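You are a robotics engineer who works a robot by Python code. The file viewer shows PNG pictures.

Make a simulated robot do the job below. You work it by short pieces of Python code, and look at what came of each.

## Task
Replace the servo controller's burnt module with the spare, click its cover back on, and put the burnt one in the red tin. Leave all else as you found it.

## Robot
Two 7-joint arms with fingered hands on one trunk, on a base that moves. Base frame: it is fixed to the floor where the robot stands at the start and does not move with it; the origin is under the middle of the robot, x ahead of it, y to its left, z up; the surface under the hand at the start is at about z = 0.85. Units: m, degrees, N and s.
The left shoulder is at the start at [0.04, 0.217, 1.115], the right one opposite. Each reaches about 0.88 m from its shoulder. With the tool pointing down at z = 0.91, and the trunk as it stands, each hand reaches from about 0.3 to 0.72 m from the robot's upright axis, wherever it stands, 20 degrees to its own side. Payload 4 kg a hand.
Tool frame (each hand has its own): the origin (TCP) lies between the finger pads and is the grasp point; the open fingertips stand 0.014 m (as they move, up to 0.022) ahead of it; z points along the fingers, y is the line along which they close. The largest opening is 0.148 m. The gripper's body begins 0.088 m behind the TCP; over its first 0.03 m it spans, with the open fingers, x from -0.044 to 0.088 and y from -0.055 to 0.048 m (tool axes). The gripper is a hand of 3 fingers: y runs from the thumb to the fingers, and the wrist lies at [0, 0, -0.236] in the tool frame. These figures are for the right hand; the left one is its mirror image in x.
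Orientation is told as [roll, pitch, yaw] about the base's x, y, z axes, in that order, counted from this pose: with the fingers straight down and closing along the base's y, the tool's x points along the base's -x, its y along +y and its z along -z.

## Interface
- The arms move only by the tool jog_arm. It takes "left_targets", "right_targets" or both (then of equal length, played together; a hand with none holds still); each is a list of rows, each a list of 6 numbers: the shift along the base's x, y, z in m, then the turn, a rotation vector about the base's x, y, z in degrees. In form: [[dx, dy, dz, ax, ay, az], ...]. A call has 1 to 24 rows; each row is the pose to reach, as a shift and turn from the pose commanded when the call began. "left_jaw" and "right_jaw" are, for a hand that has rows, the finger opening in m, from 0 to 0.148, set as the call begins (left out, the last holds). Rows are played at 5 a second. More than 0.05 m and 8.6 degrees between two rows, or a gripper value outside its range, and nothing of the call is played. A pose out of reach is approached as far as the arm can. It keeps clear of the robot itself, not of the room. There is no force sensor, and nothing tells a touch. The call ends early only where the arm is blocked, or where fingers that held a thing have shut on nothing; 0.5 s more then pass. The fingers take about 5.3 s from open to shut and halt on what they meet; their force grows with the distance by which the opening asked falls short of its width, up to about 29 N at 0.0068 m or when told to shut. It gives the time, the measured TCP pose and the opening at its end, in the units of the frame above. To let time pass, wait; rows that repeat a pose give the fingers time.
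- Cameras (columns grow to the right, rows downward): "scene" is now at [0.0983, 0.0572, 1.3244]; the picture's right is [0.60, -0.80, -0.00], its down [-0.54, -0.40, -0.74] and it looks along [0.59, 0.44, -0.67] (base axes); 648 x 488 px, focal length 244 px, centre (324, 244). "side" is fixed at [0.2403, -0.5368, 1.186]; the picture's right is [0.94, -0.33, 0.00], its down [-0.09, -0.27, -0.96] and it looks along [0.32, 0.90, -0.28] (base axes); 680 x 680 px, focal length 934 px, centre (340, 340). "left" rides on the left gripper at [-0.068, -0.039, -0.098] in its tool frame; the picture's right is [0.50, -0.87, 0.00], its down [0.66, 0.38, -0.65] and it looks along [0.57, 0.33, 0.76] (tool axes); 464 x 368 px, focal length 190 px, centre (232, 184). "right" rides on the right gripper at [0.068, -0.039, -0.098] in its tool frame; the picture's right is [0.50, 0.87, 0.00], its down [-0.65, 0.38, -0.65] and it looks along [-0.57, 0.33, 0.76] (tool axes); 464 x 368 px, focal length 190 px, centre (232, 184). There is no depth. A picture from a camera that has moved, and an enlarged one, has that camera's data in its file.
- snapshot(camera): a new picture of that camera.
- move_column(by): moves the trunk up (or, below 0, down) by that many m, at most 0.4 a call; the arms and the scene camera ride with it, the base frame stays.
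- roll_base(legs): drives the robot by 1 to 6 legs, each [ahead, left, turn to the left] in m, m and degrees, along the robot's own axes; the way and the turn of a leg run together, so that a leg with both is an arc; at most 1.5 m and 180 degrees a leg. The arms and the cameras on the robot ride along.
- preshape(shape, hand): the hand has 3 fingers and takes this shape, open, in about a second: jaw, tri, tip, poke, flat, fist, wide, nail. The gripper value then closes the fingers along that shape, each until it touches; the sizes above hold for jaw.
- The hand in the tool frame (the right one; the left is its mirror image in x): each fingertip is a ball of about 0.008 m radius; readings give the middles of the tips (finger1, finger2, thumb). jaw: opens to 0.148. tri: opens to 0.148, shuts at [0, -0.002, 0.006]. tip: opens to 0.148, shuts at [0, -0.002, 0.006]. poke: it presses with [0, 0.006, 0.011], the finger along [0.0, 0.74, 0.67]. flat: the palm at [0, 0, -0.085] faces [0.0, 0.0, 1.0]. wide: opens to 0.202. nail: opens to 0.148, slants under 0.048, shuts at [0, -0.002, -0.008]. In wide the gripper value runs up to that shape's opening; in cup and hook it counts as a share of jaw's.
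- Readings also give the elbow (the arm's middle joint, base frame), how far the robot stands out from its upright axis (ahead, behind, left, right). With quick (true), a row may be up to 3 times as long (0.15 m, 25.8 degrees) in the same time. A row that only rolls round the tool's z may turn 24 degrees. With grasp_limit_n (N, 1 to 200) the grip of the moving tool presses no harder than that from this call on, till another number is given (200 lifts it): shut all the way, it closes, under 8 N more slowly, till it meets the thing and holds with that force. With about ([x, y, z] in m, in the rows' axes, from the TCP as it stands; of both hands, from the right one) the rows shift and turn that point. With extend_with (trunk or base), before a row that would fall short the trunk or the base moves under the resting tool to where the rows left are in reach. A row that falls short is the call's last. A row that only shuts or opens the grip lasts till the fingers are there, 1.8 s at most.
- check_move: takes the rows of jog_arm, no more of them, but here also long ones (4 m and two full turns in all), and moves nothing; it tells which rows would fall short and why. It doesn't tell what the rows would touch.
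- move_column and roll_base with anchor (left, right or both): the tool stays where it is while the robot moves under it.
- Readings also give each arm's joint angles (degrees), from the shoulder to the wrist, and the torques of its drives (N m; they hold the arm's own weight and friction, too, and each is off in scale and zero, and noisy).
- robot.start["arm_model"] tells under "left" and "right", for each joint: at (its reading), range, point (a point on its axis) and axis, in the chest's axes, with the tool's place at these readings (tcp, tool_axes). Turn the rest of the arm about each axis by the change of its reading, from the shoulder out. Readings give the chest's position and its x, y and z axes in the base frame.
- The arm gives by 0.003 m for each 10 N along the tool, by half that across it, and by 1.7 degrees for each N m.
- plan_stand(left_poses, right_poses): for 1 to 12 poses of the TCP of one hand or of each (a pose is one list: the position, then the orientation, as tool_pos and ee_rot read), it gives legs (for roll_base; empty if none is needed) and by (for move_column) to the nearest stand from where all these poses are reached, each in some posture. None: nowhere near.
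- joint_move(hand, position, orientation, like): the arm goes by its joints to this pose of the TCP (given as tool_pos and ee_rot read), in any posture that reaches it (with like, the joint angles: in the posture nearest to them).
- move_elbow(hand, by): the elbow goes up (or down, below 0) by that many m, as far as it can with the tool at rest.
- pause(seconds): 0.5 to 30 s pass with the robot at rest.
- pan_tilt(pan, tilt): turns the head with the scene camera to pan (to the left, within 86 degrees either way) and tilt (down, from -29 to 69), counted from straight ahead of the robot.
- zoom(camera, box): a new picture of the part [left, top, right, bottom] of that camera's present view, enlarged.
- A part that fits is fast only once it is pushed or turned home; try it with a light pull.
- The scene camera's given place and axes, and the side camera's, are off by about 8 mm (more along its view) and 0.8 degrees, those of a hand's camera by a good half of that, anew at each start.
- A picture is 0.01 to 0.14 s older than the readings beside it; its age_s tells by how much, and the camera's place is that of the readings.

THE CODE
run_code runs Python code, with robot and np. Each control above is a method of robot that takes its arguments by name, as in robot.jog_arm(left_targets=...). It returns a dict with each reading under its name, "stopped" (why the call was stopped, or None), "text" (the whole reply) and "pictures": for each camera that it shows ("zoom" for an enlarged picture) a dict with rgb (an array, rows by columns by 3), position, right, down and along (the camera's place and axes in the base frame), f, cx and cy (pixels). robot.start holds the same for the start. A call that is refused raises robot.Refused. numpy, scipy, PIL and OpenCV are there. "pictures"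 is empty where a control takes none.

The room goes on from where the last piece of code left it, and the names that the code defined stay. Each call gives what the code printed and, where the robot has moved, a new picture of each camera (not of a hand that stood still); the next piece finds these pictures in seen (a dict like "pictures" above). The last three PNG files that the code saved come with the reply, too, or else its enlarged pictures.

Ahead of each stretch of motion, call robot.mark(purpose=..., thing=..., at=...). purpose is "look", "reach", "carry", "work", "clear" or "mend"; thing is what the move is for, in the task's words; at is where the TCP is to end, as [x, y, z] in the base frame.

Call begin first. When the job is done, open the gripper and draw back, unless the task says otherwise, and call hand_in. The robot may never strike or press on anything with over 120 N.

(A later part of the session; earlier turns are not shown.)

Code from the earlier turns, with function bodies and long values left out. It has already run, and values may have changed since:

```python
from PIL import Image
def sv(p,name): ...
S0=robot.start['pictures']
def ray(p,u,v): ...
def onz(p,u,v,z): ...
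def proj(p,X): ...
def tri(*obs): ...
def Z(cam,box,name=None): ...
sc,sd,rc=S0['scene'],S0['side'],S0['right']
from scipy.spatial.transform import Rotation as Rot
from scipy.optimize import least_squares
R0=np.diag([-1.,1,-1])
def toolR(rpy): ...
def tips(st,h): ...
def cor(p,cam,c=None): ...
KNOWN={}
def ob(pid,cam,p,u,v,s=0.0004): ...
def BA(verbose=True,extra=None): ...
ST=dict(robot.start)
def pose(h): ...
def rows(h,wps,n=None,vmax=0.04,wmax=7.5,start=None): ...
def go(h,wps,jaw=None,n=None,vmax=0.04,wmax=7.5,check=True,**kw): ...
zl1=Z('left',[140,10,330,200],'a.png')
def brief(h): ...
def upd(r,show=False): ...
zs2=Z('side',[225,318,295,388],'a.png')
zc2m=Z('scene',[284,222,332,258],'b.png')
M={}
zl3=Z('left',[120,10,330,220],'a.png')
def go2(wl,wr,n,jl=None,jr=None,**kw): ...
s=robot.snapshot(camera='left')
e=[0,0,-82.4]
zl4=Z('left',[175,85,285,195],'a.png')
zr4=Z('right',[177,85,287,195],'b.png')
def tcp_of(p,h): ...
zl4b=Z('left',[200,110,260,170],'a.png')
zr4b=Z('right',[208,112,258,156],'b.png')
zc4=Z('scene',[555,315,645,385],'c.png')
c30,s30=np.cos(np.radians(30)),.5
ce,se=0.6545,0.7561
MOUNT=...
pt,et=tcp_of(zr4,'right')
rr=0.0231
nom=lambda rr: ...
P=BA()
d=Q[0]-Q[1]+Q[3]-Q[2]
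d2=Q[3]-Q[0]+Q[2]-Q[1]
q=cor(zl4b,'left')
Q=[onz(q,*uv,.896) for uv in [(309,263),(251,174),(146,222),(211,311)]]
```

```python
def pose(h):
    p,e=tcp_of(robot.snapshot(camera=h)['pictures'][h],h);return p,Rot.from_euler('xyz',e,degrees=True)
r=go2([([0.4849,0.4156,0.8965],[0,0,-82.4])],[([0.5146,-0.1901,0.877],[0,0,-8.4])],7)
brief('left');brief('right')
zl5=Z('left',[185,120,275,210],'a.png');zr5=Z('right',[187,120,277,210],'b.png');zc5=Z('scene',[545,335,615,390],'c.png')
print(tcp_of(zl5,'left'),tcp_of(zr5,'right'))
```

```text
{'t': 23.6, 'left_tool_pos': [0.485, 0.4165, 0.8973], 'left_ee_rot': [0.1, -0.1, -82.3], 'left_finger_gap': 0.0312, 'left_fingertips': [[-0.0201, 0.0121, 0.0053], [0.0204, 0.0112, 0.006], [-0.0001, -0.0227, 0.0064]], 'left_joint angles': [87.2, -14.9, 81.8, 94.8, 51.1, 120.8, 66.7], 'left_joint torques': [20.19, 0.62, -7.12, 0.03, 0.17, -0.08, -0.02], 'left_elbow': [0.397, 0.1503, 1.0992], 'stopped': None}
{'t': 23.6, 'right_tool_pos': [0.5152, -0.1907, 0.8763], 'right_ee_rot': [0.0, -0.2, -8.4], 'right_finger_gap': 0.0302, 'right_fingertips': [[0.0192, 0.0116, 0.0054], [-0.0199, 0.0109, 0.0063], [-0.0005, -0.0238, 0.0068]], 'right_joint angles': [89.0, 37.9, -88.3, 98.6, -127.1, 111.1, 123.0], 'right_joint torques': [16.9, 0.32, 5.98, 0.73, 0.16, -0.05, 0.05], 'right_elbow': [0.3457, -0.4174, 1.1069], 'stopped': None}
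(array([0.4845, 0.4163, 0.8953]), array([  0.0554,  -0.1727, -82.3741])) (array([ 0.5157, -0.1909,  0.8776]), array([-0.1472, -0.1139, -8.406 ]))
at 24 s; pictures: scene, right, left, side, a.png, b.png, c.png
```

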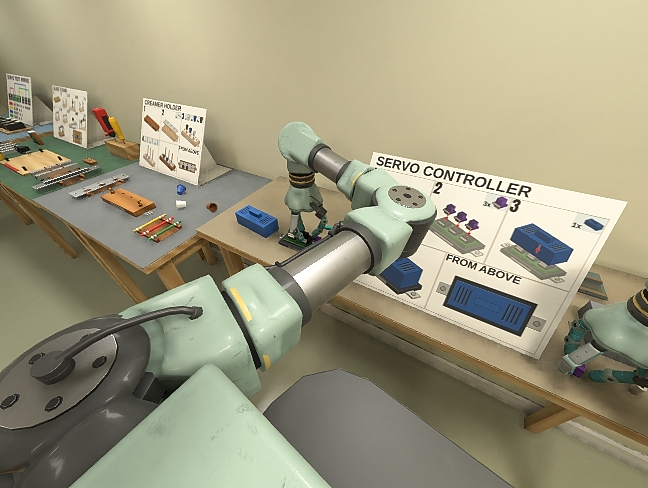

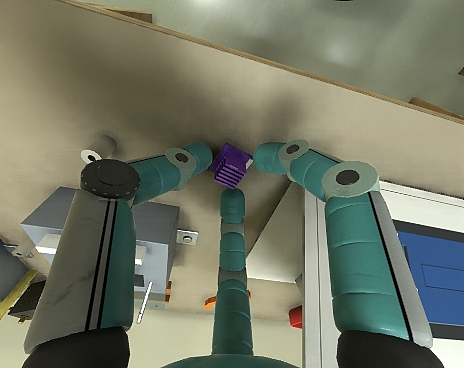

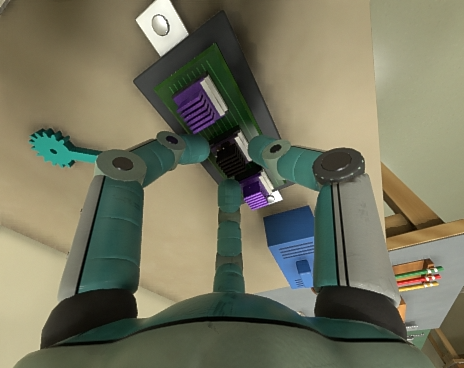

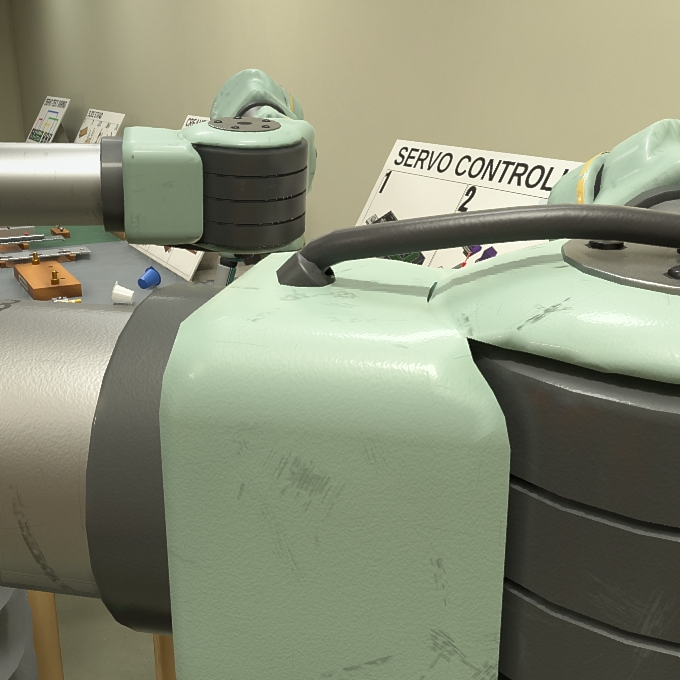

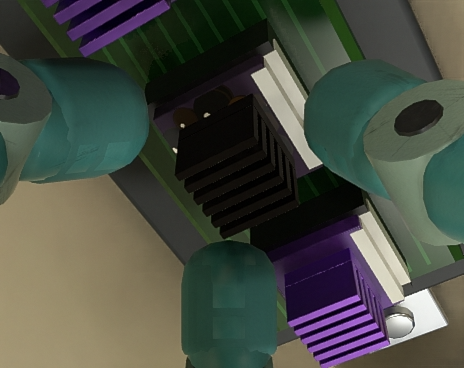

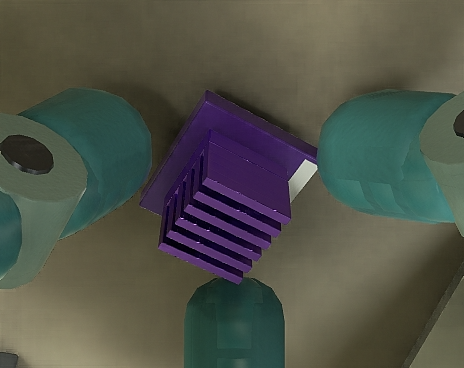

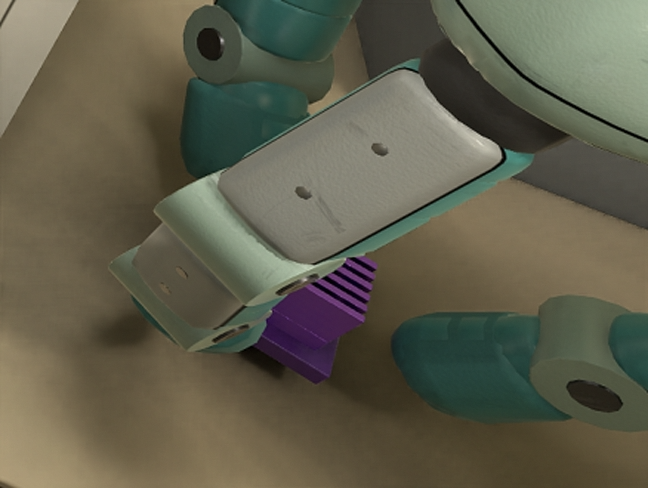

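```python
def toolcam(p,h):
    q=dict(p);q['position']=MOUNT[h][0];q['right'],q['down'],q['along']=MOUNT[h][1].T;return cor(q,h)
hu,hv,pu,pv=.0074,.0076,.0113,.0119
MOD={'FL':(-hu,hv,0),'FR':(-hu,-hv,0),'BR':(hu,-hv,0),'BL':(hu,hv,0)}   # F = white end; L = +v
for k in list(MOD):
    a_,b_,_=MOD[k];MOD['b'+k]=(a_,b_,-.014);MOD['p'+k]=(np.sign(a_)*pu,np.sign(b_)*pv,-.014);MOD['q'+k]=(np.sign(a_)*pu,np.sign(b_)*pv,-.0176)
def fit(model,obs,x0,Rb=np.eye(3),level=False):
    def res(x):
        R=Rb@Rot.from_euler('xyz',x[3:],degrees=True).as_matrix();r=[]
        for p,k,u,v in obs:
            o,d=ray(p,u,v);r+=list(np.cross(x[:3]+R@np.array(model[k])-o,d)*1000)
        if level:r+=[x[3]*10,x[4]*10]
        return r
    s=least_squares(res,np.array(x0,float),x_scale=[.001]*3+[1]*3);return s.x,np.sqrt(2*s.cost/len(obs))
q=toolcam(zl5,'left')
print(fit(MOD,[(q,'FL',298,203),(q,'FR',256,138),(q,'BR',176,173),(q,'BL',224,238),(q,'bFR',252,96),(q,'pFL',308,168)],[0,0,0,0,0,90],R0,True))
q=toolcam(zr5,'right')
# spare: white end toward tool +y ; L side = +v
print(fit(MOD,[(q,'FR',292,219),(q,'BR',205,180),(q,'BL',158,247),(q,'FL',240,284),(q,'pBR',205,97),(q,'pBL',139,205),(q,'bBR',211,129)],[0,0,0,0,0,-90],R0,True))
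zr5t=Z('right',[270,290,330,350],'a.png')
zr5b=Z('right',[208,138,260,194],'b.png')
```

```text
(array([ 0.0034, -0.0001,  0.008 , -0.0017, -0.0047, 88.196 ]), np.float64(0.912025537198813))
(array([ -0.    ,  -0.0015,  -0.0002,  -0.0012,   0.0022, -90.686 ]), np.float64(0.3975862505450182))
at 24 s; pictures: a.png, b.png
```

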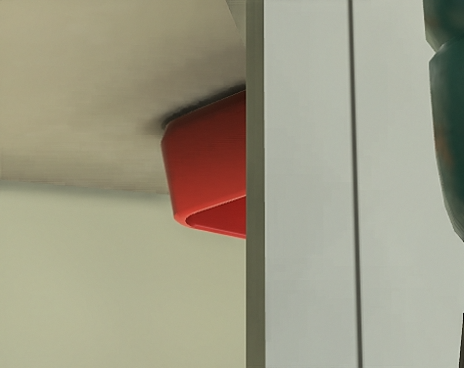

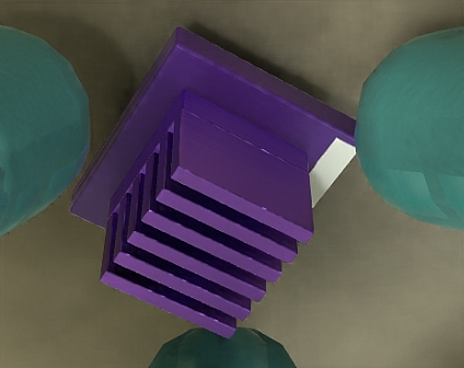

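```python
robot.mark(purpose="reach",thing="burnt module",at=[0.4845,0.4153,0.8965])
r=upd(robot.jog_arm(left_targets=[[-.0005,-.0012,0,0,0,0]]*2,left_jaw=0.0,grasp_limit_n=20))
brief('left')
zl6=Z('left',[185,120,275,210],'a.png');print(tcp_of(zl6,'left'))
```

```text
{'t': 24.6, 'left_tool_pos': [0.4855, 0.4155, 0.897], 'left_ee_rot': [0.1, -0.1, -82.3], 'left_finger_gap': 0.0141, 'left_fingertips': [[-0.0121, 0.0063, 0.0069], [0.0162, 0.0094, 0.0061], [-0.0005, -0.015, 0.0062]], 'left_joint angles': [87.2, -15.2, 81.8, 95.1, 51.1, 120.8, 66.7], 'left_joint torques': [20.84, 0.57, -6.83, 0.15, 0.15, 0.04, -0.01], 'left_elbow': [0.3985, 0.1484, 1.0997], 'stopped': None}
(array([0.4856, 0.4148, 0.8972]), array([  0.0787,  -0.0411, -82.425 ]))
at 25 s; pictures: scene, left, side, a.png
```

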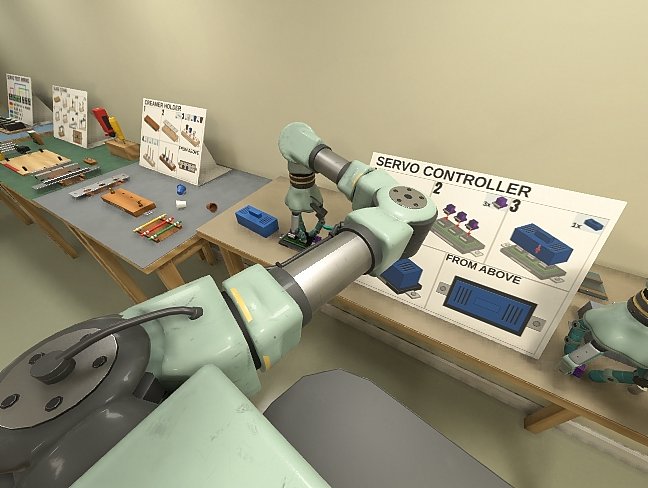

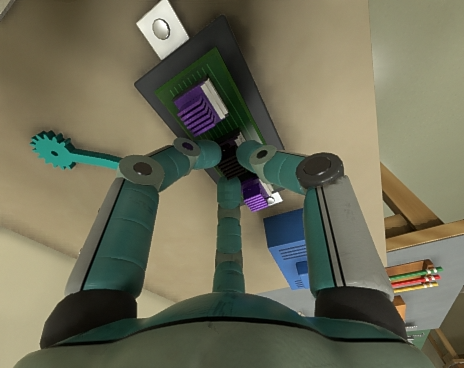

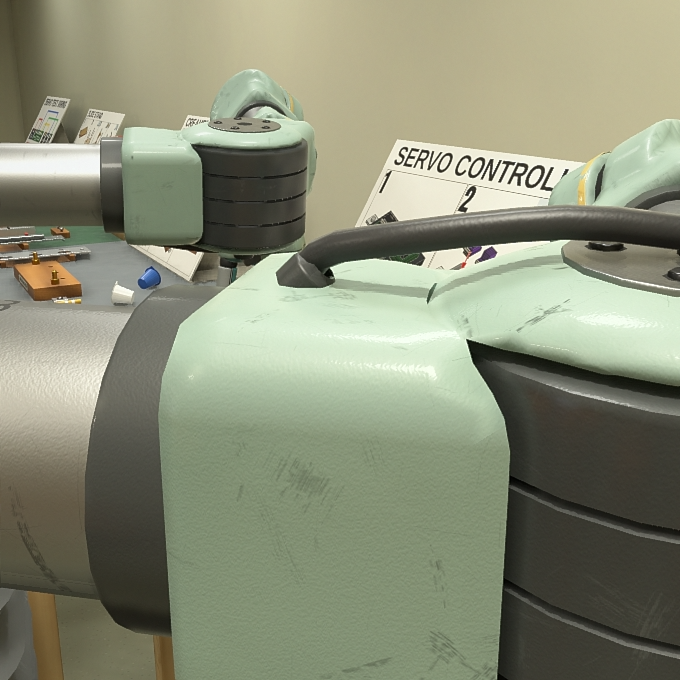

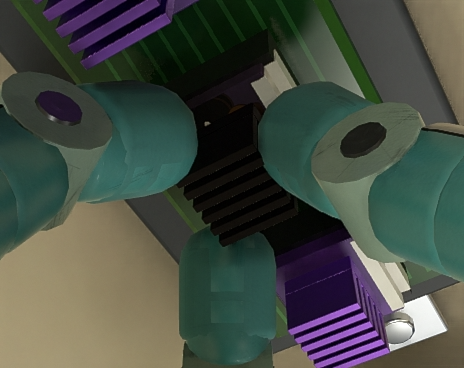

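```python
q=toolcam(zl6,'left')
for z in [-.001,.001,.003,.005]:
    print(z,onz(q,222,246,z),onz(q,296,211,z),onz(q,237,197,z))
for uv in [(148,139),(308,138),(227,268)]: print(onz(q,*uv,.006))
zc6=Z('scene',[275,205,335,250],'a.png')
for X in tips(ST,'left'): print(X,proj(cor(zc6,'scene'),X))
zl6b=Z('left',[205,140,260,195]);
Image.fromarray((255*(zl6b['rgb']/255.)**.45).astype(np.uint8)).resize((736,736),Image.LANCZOS).save('b.png')
```

```text
-0.001 [ 0.0069  0.0046 -0.001 ] [ 0.0065 -0.0097 -0.001 ] [-0.0008 -0.0027 -0.001 ]
0.001 [0.0083 0.0055 0.001 ] [ 0.0079 -0.0091  0.001 ] [ 0.0005 -0.002   0.001 ]
0.003 [0.0097 0.0064 0.003 ] [ 0.0093 -0.0085  0.003 ] [ 0.0017 -0.0013  0.003 ]
0.005 [0.0111 0.0073 0.005 ] [ 0.0107 -0.0079  0.005 ] [ 0.003  -0.0005  0.005 ]
[-0.0137  0.0065  0.006 ]
[-0.0009 -0.0161  0.006 ]
[0.0169 0.0097 0.006 ]
[0.4934 0.4043 0.8901] [386.4245 317.9533]
[0.4927 0.4328 0.8909] [300.874  275.4227]
[0.4707 0.413  0.8908] [303.0278 347.7281]
at 25 s; pictures: a.png, b.png
```

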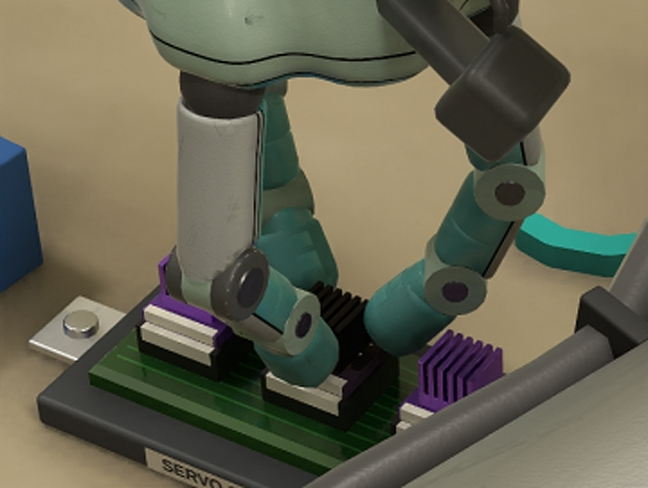

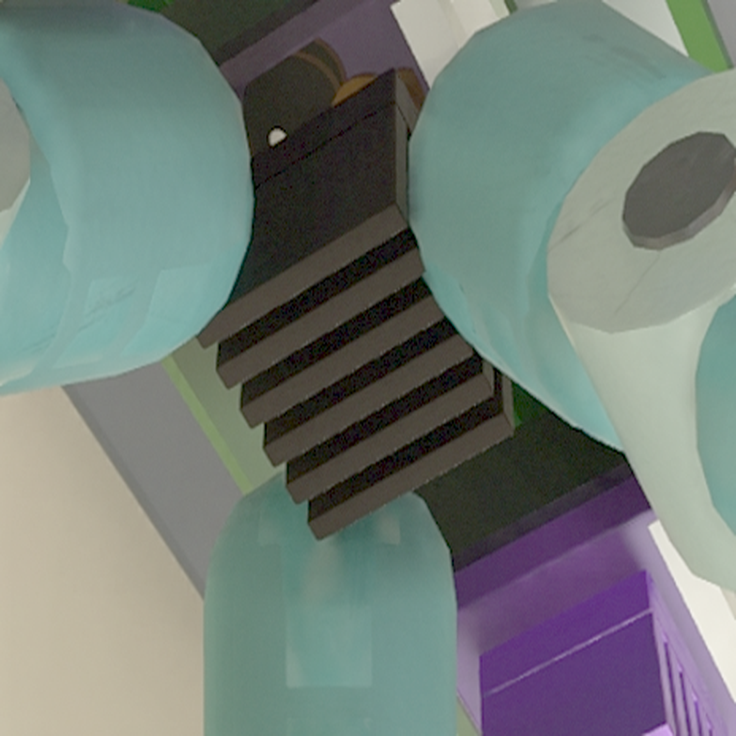

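```python
robot.mark(purpose="work",thing="burnt module",at=[0.485,0.4155,0.925])
r=upd(robot.jog_arm(left_targets=[[0,0,z,0,0,0] for z in [.002,.005,.008,.012,.017,.023,.028]]))
brief('left')
zl7=Z('left',[175,85,285,200],'a.png');zc7=Z('scene',[275,205,335,250],'b.png')
```

```text
{'t': 26.5, 'left_tool_pos': [0.485, 0.4127, 0.9259], 'left_ee_rot': [0.1, -0.1, -82.3], 'left_finger_gap': 0.0158, 'left_fingertips': [[-0.0113, 0.0052, 0.005], [0.0145, 0.0074, 0.0056], [-0.0007, -0.013, 0.0035]], 'left_joint angles': [90.7, -15.1, 81.6, 94.6, 46.9, 122.0, 65.9], 'left_joint torques': [21.05, 1.61, -7.2, -0.49, 0.07, 0.03, 0.0], 'left_elbow': [0.4011, 0.1489, 1.1249], 'stopped': None}
at 26 s; pictures: scene, left, side, a.png, b.png
```

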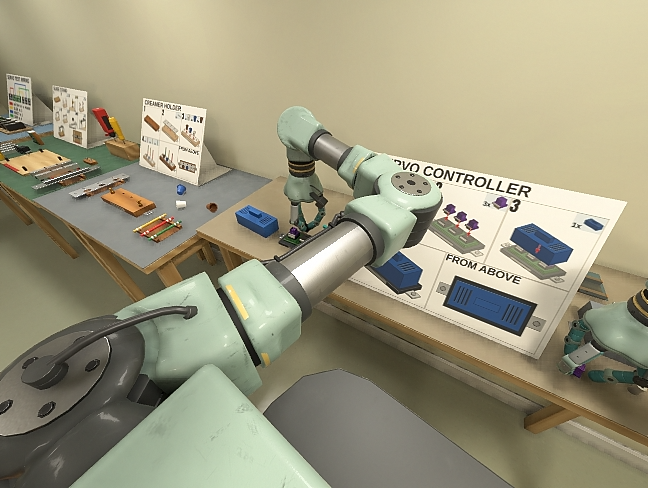

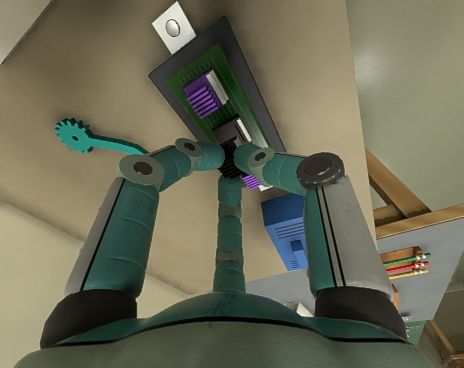

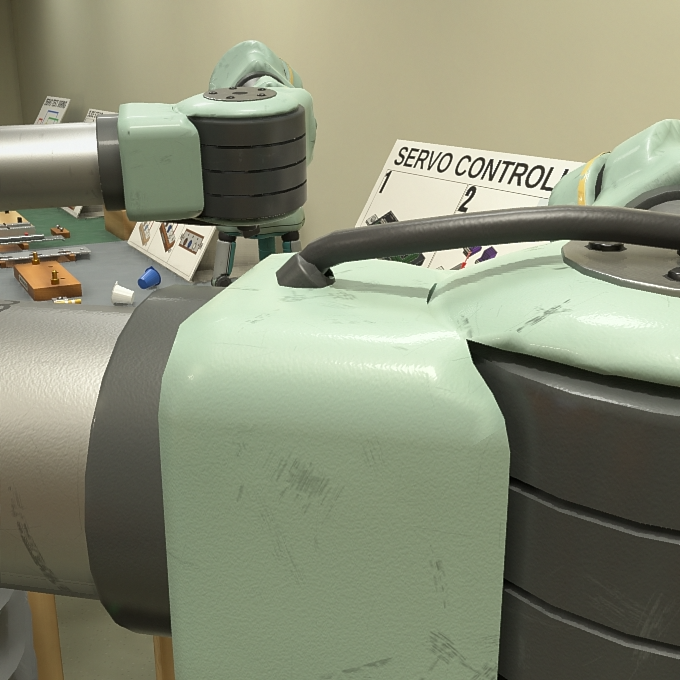

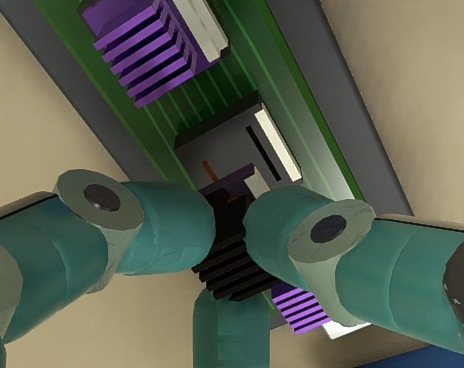

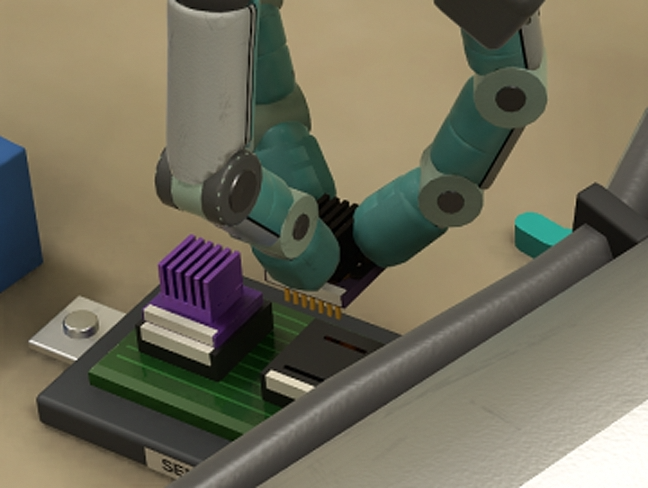

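```python
zl7b=Z('left',[205,105,260,155],'c.png')
robot.mark(purpose="reach",thing="spare module",at=[0.515,-0.1905,0.877])
r=upd(robot.jog_arm(right_targets=[[0]*6],right_jaw=0.0,grasp_limit_n=7))
brief('right');brief('left')
zr6=Z('right',[203,135,265,197],'a.png');zc6b=Z('scene',[545,335,615,390],'b.png')
```

```text
{'t': 27.9, 'right_tool_pos': [0.5153, -0.1908, 0.8762], 'right_ee_rot': [0.1, -0.2, -8.4], 'right_finger_gap': 0.0148, 'right_fingertips': [[0.0144, 0.0073, 0.0066], [-0.0136, 0.0074, 0.0052], [-0.0007, -0.0142, 0.0057]], 'right_joint angles': [89.0, 37.9, -88.2, 98.6, -127.1, 111.1, 123.0], 'right_joint torques': [17.56, 0.17, 5.55, 1.18, 0.02, 0.02, 0.1], 'right_elbow': [0.3457, -0.4195, 1.1085], 'stopped': None}
{'t': 27.9, 'left_tool_pos': [0.4848, 0.4127, 0.9257], 'left_ee_rot': [0.1, -0.1, -82.3], 'left_finger_gap': 0.0159, 'left_fingertips': [[-0.0113, 0.0052, 0.005], [0.0145, 0.0074, 0.0056], [-0.0007, -0.013, 0.0035]], 'left_joint angles': [90.7, -15.1, 81.6, 94.7, 46.9, 122.0, 65.9], 'left_joint torques': [21.16, 0.9, -6.93, 0.19, 0.12, -0.07, -0.01], 'left_elbow': [0.4011, 0.1489, 1.1249], 'stopped': None}
at 28 s; pictures: scene, right, side, c.png, a.png, b.png
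```

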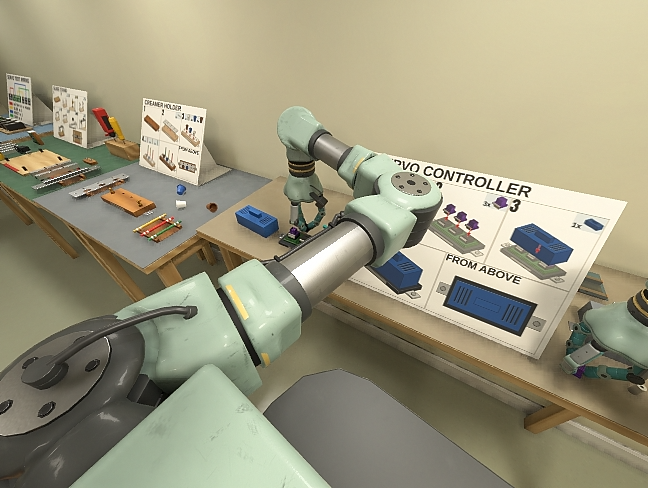

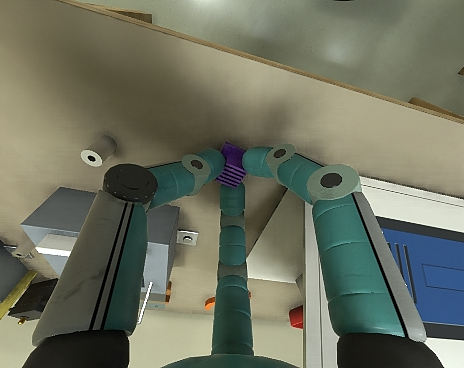

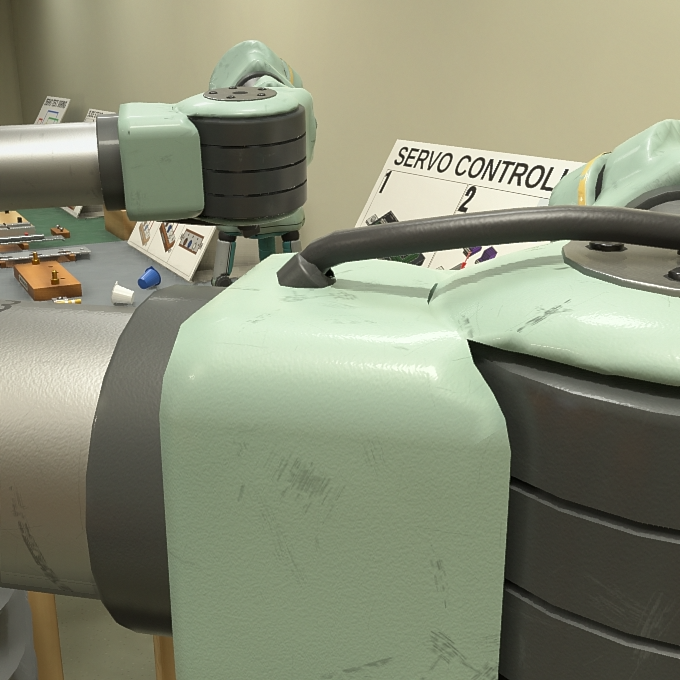

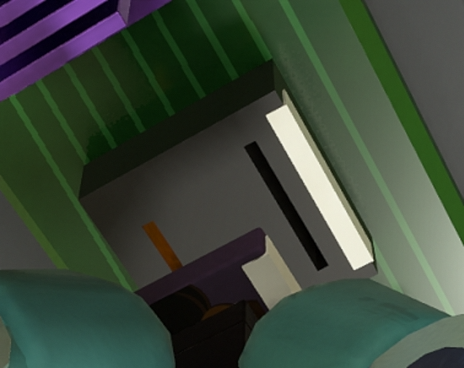

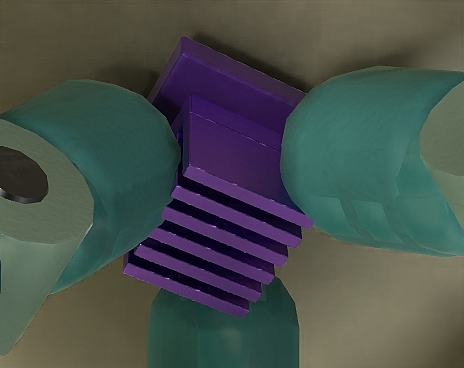

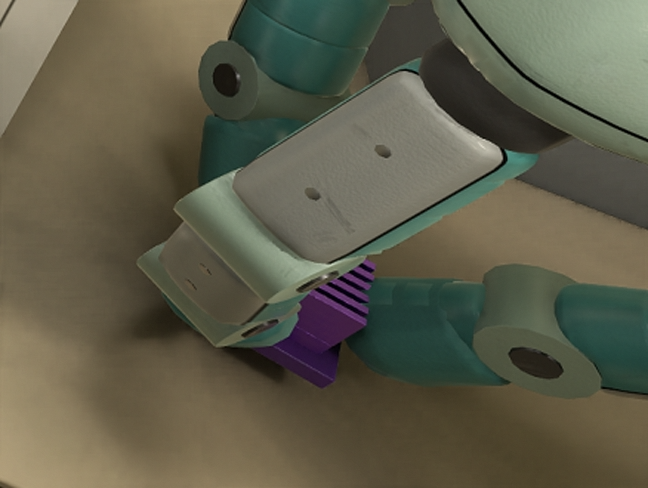

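```python
a,b=cor(sd,'side'),cor(sc,'scene')
print('creamer TR',tri((a,229,120),(b,207,109)),'BR',tri((a,189,281),(b,197,186)),'BL',tri((a,128,245),(b,140,167)))
print('tin near bottom',onz(a,666.7,479.4,.851),onz(a,657,479,.851),onz(a,680,478,.851))
for z in [.875,.88,.885]: print(z,'near rim',onz(a,666.7,454.7,z),'far rim',onz(a,671,404.8,z))
q=cor(zr5t,'right');print('tin bottom',onz(q,163,135,.851),onz(q,168,125,.851),onz(q,245,90,.851))
for z in [.875,.88,.885]: print(z,onz(q,178,221,z),onz(q,245,194,z),onz(q,245,239,z))
print('legs',onz(a,180,680,0),onz(b,265,350,0),onz(b,225,366,0),onz(b,296,308,0),onz(b,283,300,0))
q=cor(S0['right'],'right');print('base edge',[onz(q,u,v,.3) for u,v in [(226,0),(275,24),(325,0)]],'legs',onz(q,325,113,0),onz(q,360,92,0),onz(q,110,8,0))
q=cor(seen['right'],'right');print('stand',onz(q,245,268,.855),onz(q,300,285,.855),onz(q,290,184,.855))
print(robot.plan_stand(right_poses=[[0.483,0.415,0.897,0,0,97.6],[0.46,0.595,0.908,0,0,92],[0.46,0.595,0.99,0,0,92]])['text'])
print(robot.plan_stand(left_poses=[[0.77,0.11,0.885,0,0,-100],[0.77,0.11,1.2,0,0,-100]])['text'])
Z('right',[150,200,330,368],'a.png');
```

```text
creamer TR (array([0.5695, 0.9065, 1.1126]), [0.009, 0.009]) BR (array([0.5089, 1.0354, 0.8285]), [0.0015, 0.0015]) BL (array([0.4501, 1.4184, 0.8289]), [0.0031, 0.0031])
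tin near bottom [0.7266 0.0412 0.851 ] [0.7197 0.0446 0.851 ] [0.7385 0.0395 0.851 ]
0.875 near rim [0.7219 0.0382 0.875 ] far rim [0.7995 0.1324 0.875 ]
0.88 near rim [0.7142 0.0288 0.88  ] far rim [0.7905 0.1215 0.88  ]
0.885 near rim [0.7065 0.0195 0.885 ] far rim [0.7815 0.1107 0.885 ]
tin bottom [0.8011 0.0394 0.851 ] [0.7925 0.0357 0.851 ] [0.7578 0.0397 0.851 ]
0.875 [0.7952 0.0346 0.875 ] [0.7651 0.037  0.875 ] [0.8036 0.0639 0.875 ]
0.88 [0.7774 0.0217 0.88  ] [0.7488 0.024  0.88  ] [0.7854 0.0495 0.88  ]
0.885 [0.7596 0.0088 0.885 ] [0.7325 0.011  0.885 ] [0.7671 0.0352 0.885 ]
legs [0.4512 1.0932 0.    ] [0.3931 0.6863 0.    ] [ 0.2088  0.7884 -0.    ] [ 0.6952  0.7323 -0.    ] [ 0.6889  0.84   -0.    ]
base edge [array([ 0.2736, -0.0566,  0.3   ]), array([0.2401, 0.1254, 0.3   ]), array([0.1066, 0.2327, 0.3   ])] legs [0.3944 0.7033 0.    ] [0.2069 0.7854 0.    ] [ 0.5496 -0.5252  0.    ]
stand [ 0.6641 -0.1149  0.855 ] [ 0.6808 -0.0194  0.855 ] [ 0.5208 -0.139   0.855 ]
legs: [[0.0, 0.45, 0.0], [0.0, 0.0, 15.0]]
by: 0.0
legs: [[0.15, 0.0, 0.0], [0.0, 0.0, -30.0]]
by: 0.2
at 28 s; pictures: scene, side, a.png
```

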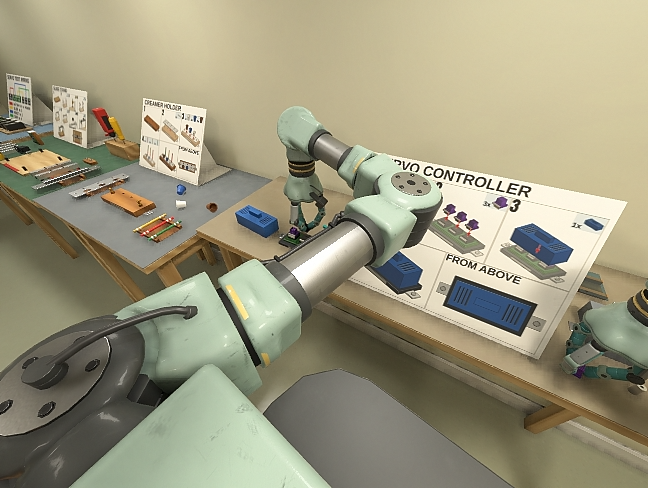

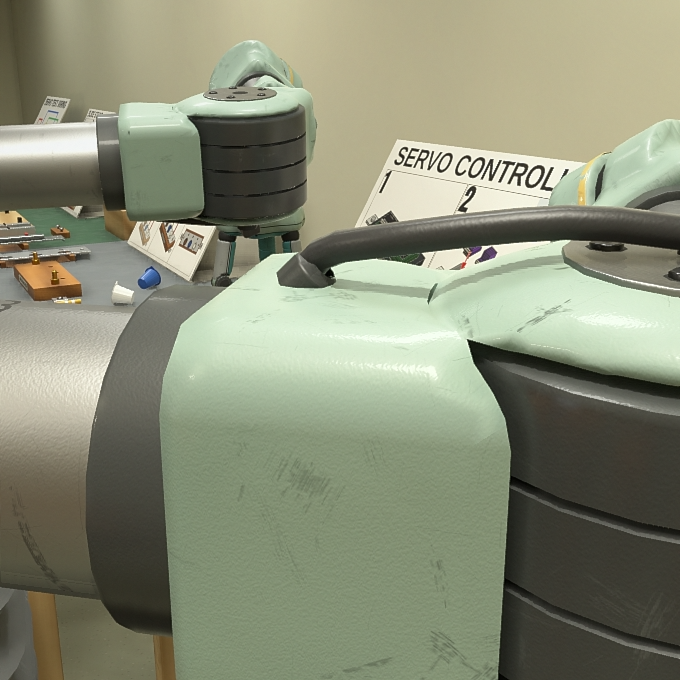

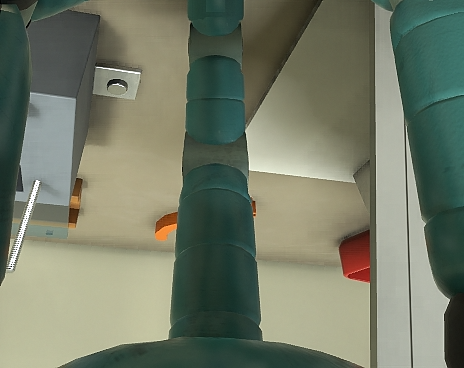

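```python
robot.mark(purpose="carry",thing="spare module",at=[0.482,0.415,0.897])
r=go2([([0.478,0.42,0.99],[0,0,-80]),([0.38,0.51,1.045],[0,0,-52]),([0.21,0.57,1.05],[0,0,-15])],
      [([0.5145,-0.191,0.915],[0,0,-8.4]),([0.485,-0.188,0.975],[0,0,12]),([0.42,-0.10,1.03],[0,0,90])],22,grasp_limit_n=16)
brief('right');brief('left');print(ST['stands out'])
zr7=Z('right',[203,135,265,197],'a.png');zl8=Z('left',[185,120,275,210],'b.png')
```

```text
{'t': 33.6, 'right_tool_pos': [0.4191, -0.0992, 1.0291], 'right_ee_rot': [-0.2, 0.0, 89.9], 'right_finger_gap': 0.0151, 'right_fingertips': [[0.0142, 0.007, 0.0051], [-0.0117, 0.0073, 0.0049], [0.0, -0.0143, 0.0048]], 'right_joint angles': [111.3, 29.6, -88.9, 111.0, -107.0, 115.1, 44.2], 'right_joint torques': [15.72, -0.2, 5.18, -0.84, 0.03, -0.08, 0.14], 'right_elbow': [0.3493, -0.3707, 1.2342], 'stopped': None}
{'t': 33.6, 'left_tool_pos': [0.2113, 0.5733, 1.0511], 'left_ee_rot': [-0.4, 0.3, -15.3], 'left_finger_gap': 0.0156, 'left_fingertips': [[-0.0113, 0.0052, 0.005], [0.0145, 0.0081, 0.0062], [0.0007, -0.0127, 0.0052]], 'left_joint angles': [107.1, 16.8, 67.2, 108.7, 24.1, 125.6, 79.6], 'left_joint torques': [14.58, -2.75, -6.6, -1.8, 0.14, -0.05, -0.02], 'left_elbow': [0.3625, 0.3496, 1.2251], 'stopped': None}
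[0.48, 0.276, 0.626, 0.429]
at 34 s; pictures: scene, right, left, side, a.png, b.png
```

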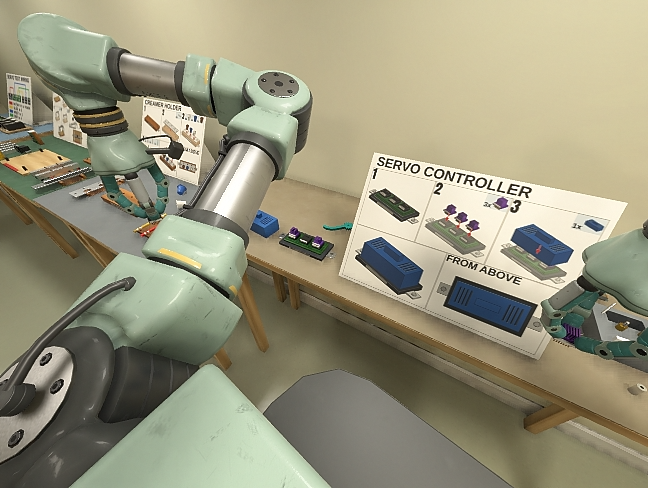

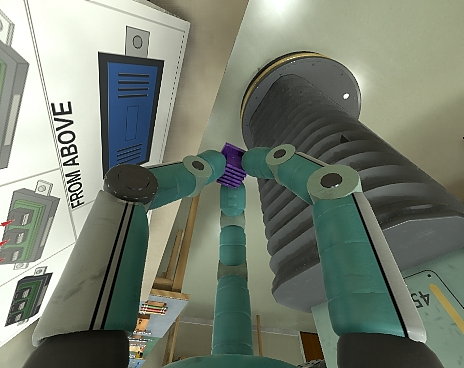

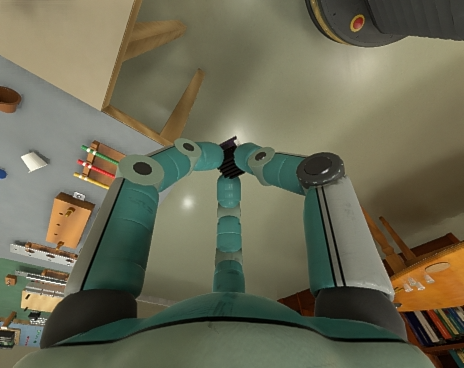

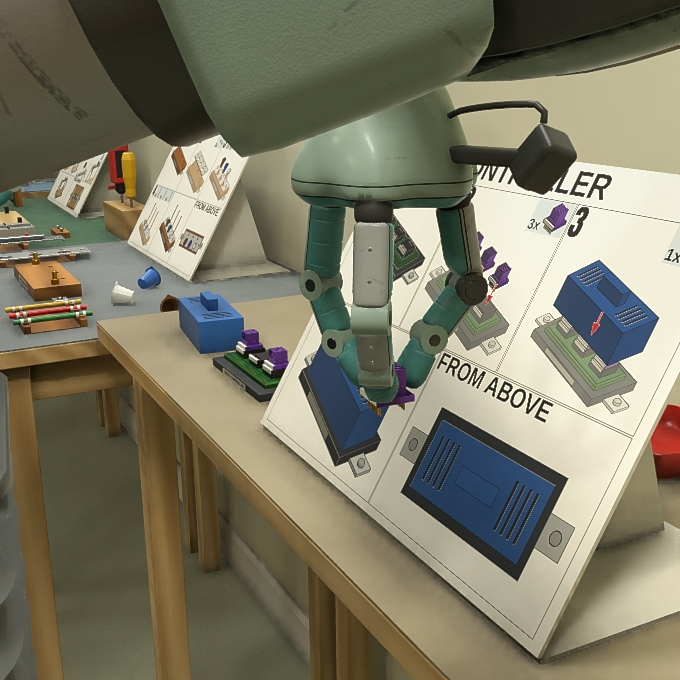

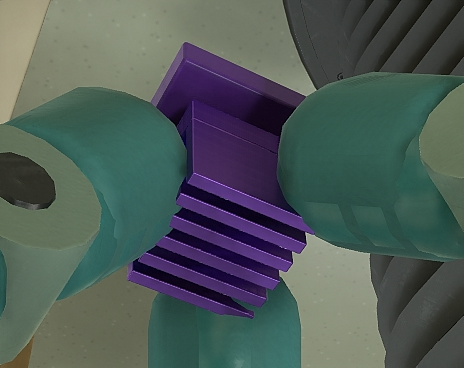

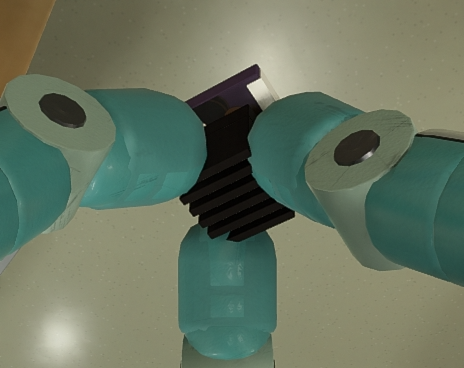

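```python
q=cor(seen['left'],'left');print('nb table corner',onz(q,186,152,.83),'leg foot',onz(q,200,70,0),'our corner',onz(q,100,111,.852),'our leg',onz(q,182,26,0),'far table',onz(q,380,270,.75),onz(q,367,210,0))
q=cor(seen['right'],'right')
for z in [.75,.85]: print('column',onz(q,258,180,z),onz(q,272,290,z))
zs8=Z('side',[345,345,435,435],'a.png');zc8=Z('scene',[540,305,604,353],'b.png');zs8s=Z('side',[225,318,295,388],'c.png');zc8s=Z('scene',[284,222,332,258]);ST8=dict(ST)
zc8c=Z('scene',[240,200,300,245]);zs8c=Z('side',[165,275,255,365])
```

```text
nb table corner [0.1866 0.7175 0.83  ] leg foot [0.229 0.773 0.   ] our corner [0.3316 0.7368 0.852 ] our leg [0.4004 0.6915 0.    ] far table [-0.8783  0.6558  0.75  ] [-1.5815  0.5736  0.    ]
column [0.2521 0.0641 0.75  ] [-0.1997  0.5919  0.75  ]
column [0.307  0.0029 0.85  ] [-0.0244  0.3899  0.85  ]
at 34 s; pictures: a.png, b.png, c.png
```

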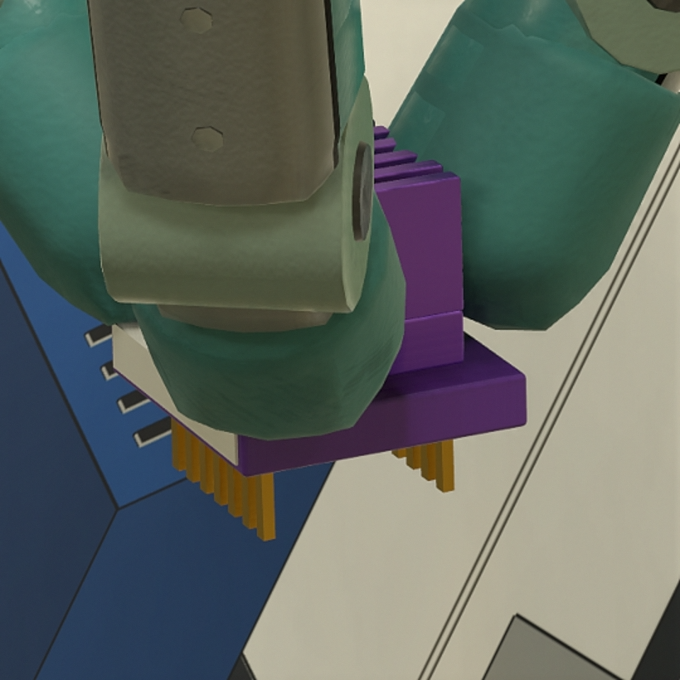

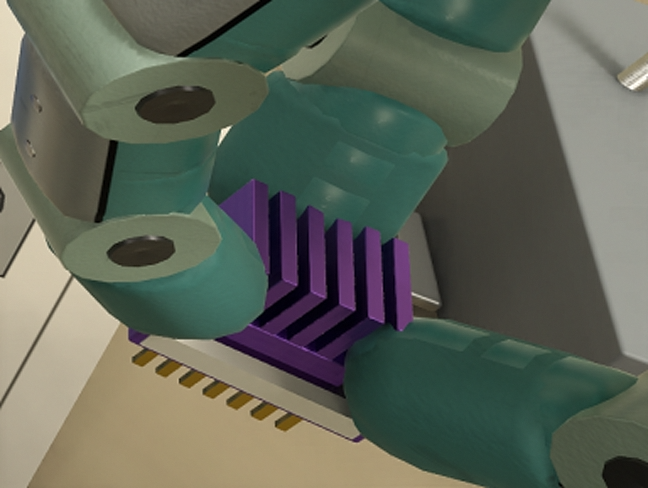

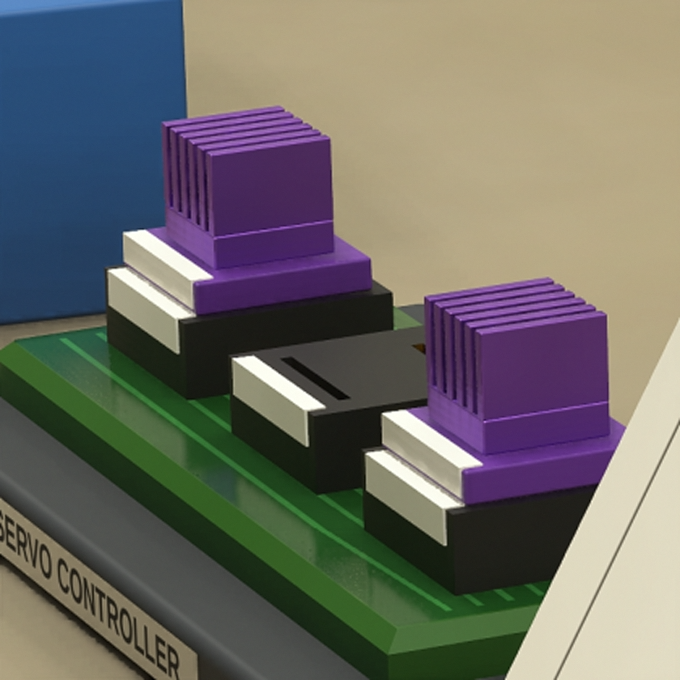

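```python
pt,et=tcp_of(zr7,'right');print(pt,et)
a,b,c=cor(zs8,'side'),cor(zc8,'scene'),cor(zr7,'right')
O=[(a,'qFR',245,476),(a,'qBR',526,424),(a,'pBR',526,374),(a,'BR',459,177),(a,'bBR',463,360),(a,'qFL',112,371),
   (b,'BL',256,180),(b,'BR',408,240),(b,'FR',412,329),(b,'qFL',129,338),(b,'qFR',360,443),
   (c,'pBR',185,55),(c,'qBR',185,41),(c,'BR',187,180),(c,'bBR',192,101),(c,'BL',127,279),(c,'FL',253,319)]
def fit_multi(model,O,x0,sig=1.0):
    cams=[]
    for o in O:
        if not any(o[0] is k for k in cams): cams.append(o[0])
    def res(x):
        R=Rot.from_euler('xyz',x[3:6],degrees=True).as_matrix();r=[]
        for p,k,u,v in O:
            i=[j for j,cq in enumerate(cams) if cq is p][0]
            o,d=ray(p,u,v);r+=list(np.cross(x[:3]+x[6+3*i:9+3*i]/1000+R@np.array(model[k])-o,d)*1000/.15)
        return np.r_[r,x[6:]/sig]
    s=least_squares(res,np.r_[x0,np.zeros(3*len(cams))],x_scale=[.001]*3+[1]*(3+3*len(cams)))
    return s.x[:6],s.x[6:].round(2),(np.linalg.norm(s.fun[:3*len(O)].reshape(-1,3),axis=1)*.15).round(2)
x,off,e=fit_multi(MOD,O,[*pt,0,0,0]);print(x,off,e)
print('in tool',toolR(et).T@(x[:3]-pt),'rel rot',(Rot.from_euler('xyz',x[3:],degrees=True)*Rot.from_euler('xyz',et,degrees=True).inv()*Rot.from_euler('z',90,degrees=True)).as_rotvec(degrees=True))
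Rm=Rot.from_euler('xyz',x[3:],degrees=True).as_matrix()
for s_,c_ in [((267,540),(282,428)),((178,470),(136,361))]:
    a2=dict(a,position=a['position']-off[:3]/1000);b2=dict(b,position=b['position']-off[3:6]/1000)
    print(Rm.T@(tri((a2,*s_),(b2,*c_))[0]-x[:3]))
# seated reference modules from the side camera
a3=cor(zs8s,'side')
print(fit_multi(MOD,[(a3,'FL',161,122),(a3,'FR',211,152),(a3,'BR',331,136),(a3,'BL',280,106),(a3,'bFR',216,268),(a3,'bBR',334,251),(a3,'pBR',371,260),(a3,'qBR',372,288),(a3,'qFR',196,314),(a3,'pFR',194,284)],[.478,.454,.896,0,0,7]))
q=cor(zl7b,'left');print('slot',[onz(q,*uv,.8785) for uv in [(245,146),(255,141),(329,266),(319,271)]],'socket',[onz(q,*uv,.8785) for uv in [(80,197),(280,88),(378,274)]],'back slot',[onz(q,*uv,.8785) for uv in [(143,226),(153,221)]])
```

```text
[ 0.4203 -0.1     1.0292] [-0.1142 -0.0588 89.9751]
[ 0.4208 -0.0993  1.0293 -0.7859 -0.9042  2.0201] [ 0.94  0.63 -0.69 -0.84  0.54  0.08 -0.1  -1.17  0.61] [0.41 0.61 0.56 0.32 0.5  0.15 0.15 0.31 0.24 0.25 0.32 0.46 0.35 0.76
 0.37 0.39 0.7 ]
in tool [-0.0007 -0.0004 -0.0001] rel rot [-0.657  -0.857   2.0393]
[-0.0078 -0.0077 -0.0248]
[-0.0079  0.008  -0.0246]
(array([0.4796, 0.4621, 0.8938, 1.002 , 1.2824, 8.2176]), array([ 0., -0.,  0.]), array([0.24, 0.17, 0.39, 0.1 , 0.39, 0.49, 0.53, 0.42, 0.2 , 0.22]))
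slot [array([0.4767, 0.4035, 0.8785]), array([0.4754, 0.4034, 0.8785]), array([0.473 , 0.421 , 0.8785]), array([0.4743, 0.4212, 0.8785])] socket [array([0.4963, 0.402 , 0.8785]), array([0.4707, 0.3989, 0.8785]), array([0.468 , 0.4242, 0.8785])] back slot [array([0.4912, 0.408 , 0.8785]), array([0.4899, 0.4078, 0.8785])]
at 34 s; pictures: none, as the robot has not moved
```

```python
robot.mark(purpose="carry",thing="spare module",at=[0.482,0.415,0.897])
r=upd(robot.roll_base(legs=[[0.0285,0.429,7.6]]),True)
print(pose('right')[0],pose('right')[1].as_euler('xyz',degrees=True))
```

```text
t: 37.2
left_tool_pos: [0.1312, 1.027, 1.05]
left_ee_rot: [-0.3, 0.2, -7.6]
left_finger_gap: 0.0158
left_shape: jaw
left_fingertips: [[-0.0112, 0.0068, 0.0045], [0.0135, 0.0096, 0.0051], [0.0007, -0.0127, 0.0052]]
left_joint angles: [107.1, 16.7, 67.2, 108.9, 24.1, 125.5, 79.5]
left_joint torques: [14.14, -1.8, -6.45, -2.34, 0.19, -0.02, -0.02]
left_elbow: [0.3136, 0.8274, 1.2251]
right_tool_pos: [0.429, 0.3901, 1.0287]
right_ee_rot: [-0.1, -0.1, 97.6]
right_finger_gap: 0.0157
right_shape: jaw
right_fingertips: [[0.0135, 0.0079, 0.0043], [-0.0117, 0.0073, 0.0049], [0.0, -0.0143, 0.0048]]
right_joint angles: [111.3, 29.6, -88.9, 111.0, -107.0, 115.1, 44.2]
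right_joint torques: [16.09, -1.35, 5.16, -1.49, 0.02, -0.03, 0.15]
right_elbow: [0.3949, 0.1128, 1.2365]
trunk travel left (down, up): [-0.285, 0.221]
robot x, y, heading: [-0.0015, 0.4321, 7.7]
stands out: [0.48, 0.276, 0.625, 0.43]
chest position: [0.0036, 0.4357, 1.1143]
chest axes: [[0.9909, 0.1348, -0.0041], [-0.1349, 0.9909, -0.0007], [0.004, 0.0013, 1.0]]
head pan, tilt: [36.9, 42.2]
[0.429  0.3903 1.028 ] [-0.0397 -0.0185 97.6373]
at 37 s; pictures: scene, right, left, side
```

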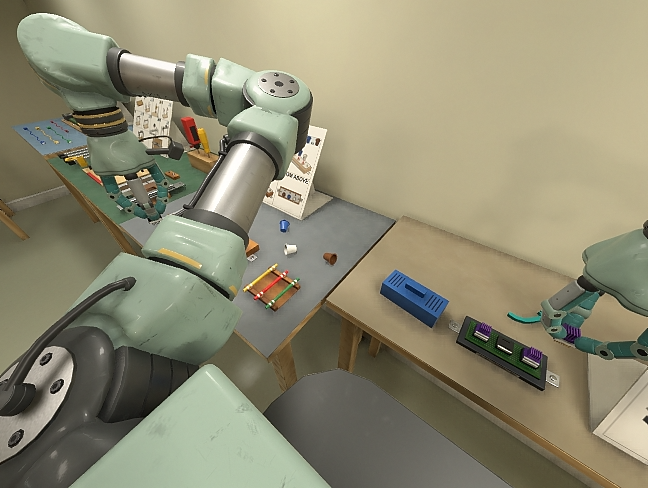

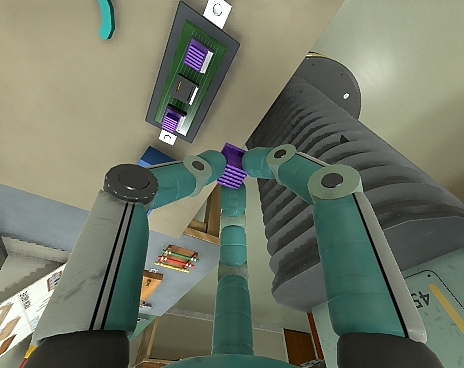

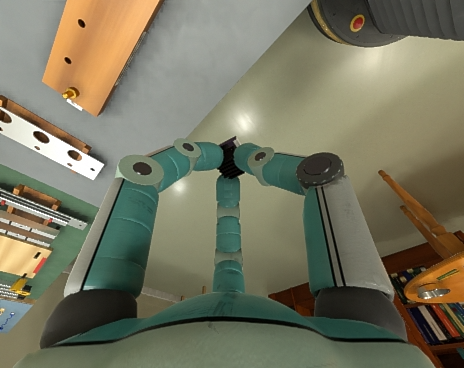

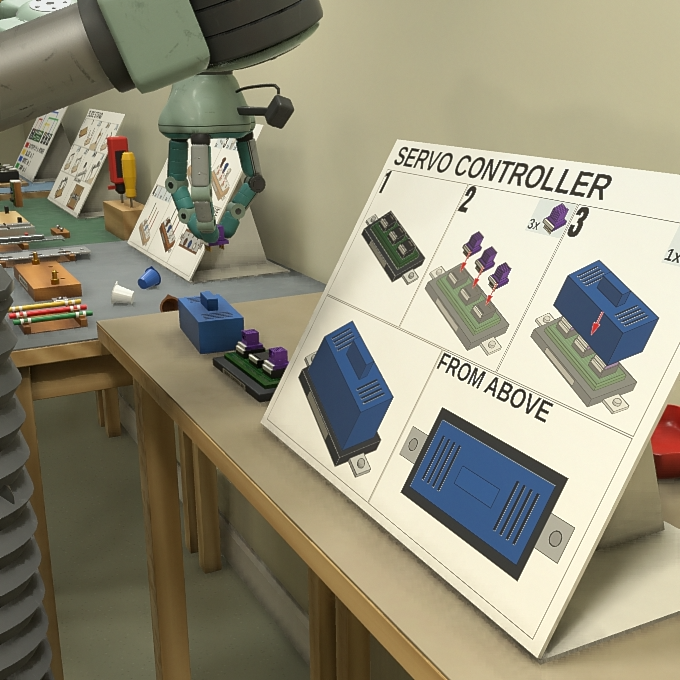

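```python
zc9=Z('scene',[465,312,549,375],'a.png');zr9=Z('right',[145,30,235,140],'b.png');zr9b=Z('right',[162,68,208,110],'c.png')
zc9w=Z('scene',[440,300,570,398]);zc9c=Z('scene',[368,262,460,331]);zr9w=Z('right',[120,0,270,150]);zc9s=Z('scene',[484,328,528,361])
for k in ['R FL','R FR','R BR','R BL']: print(k,proj(cor(zc9,'scene'),M[k][0]),proj(cor(zr9,'right'),M[k][0]))
```

```text
R FL [516.2813 318.0085] [258.236  140.3211]
R FR [595.8713 357.1638] [276.8605  90.1996]
R BR [607.4662 310.4381] [234.2084  56.3915]
R BL [526.3294 270.7242] [215.6959 110.7068]
at 37 s; pictures: a.png, b.png, c.png
```

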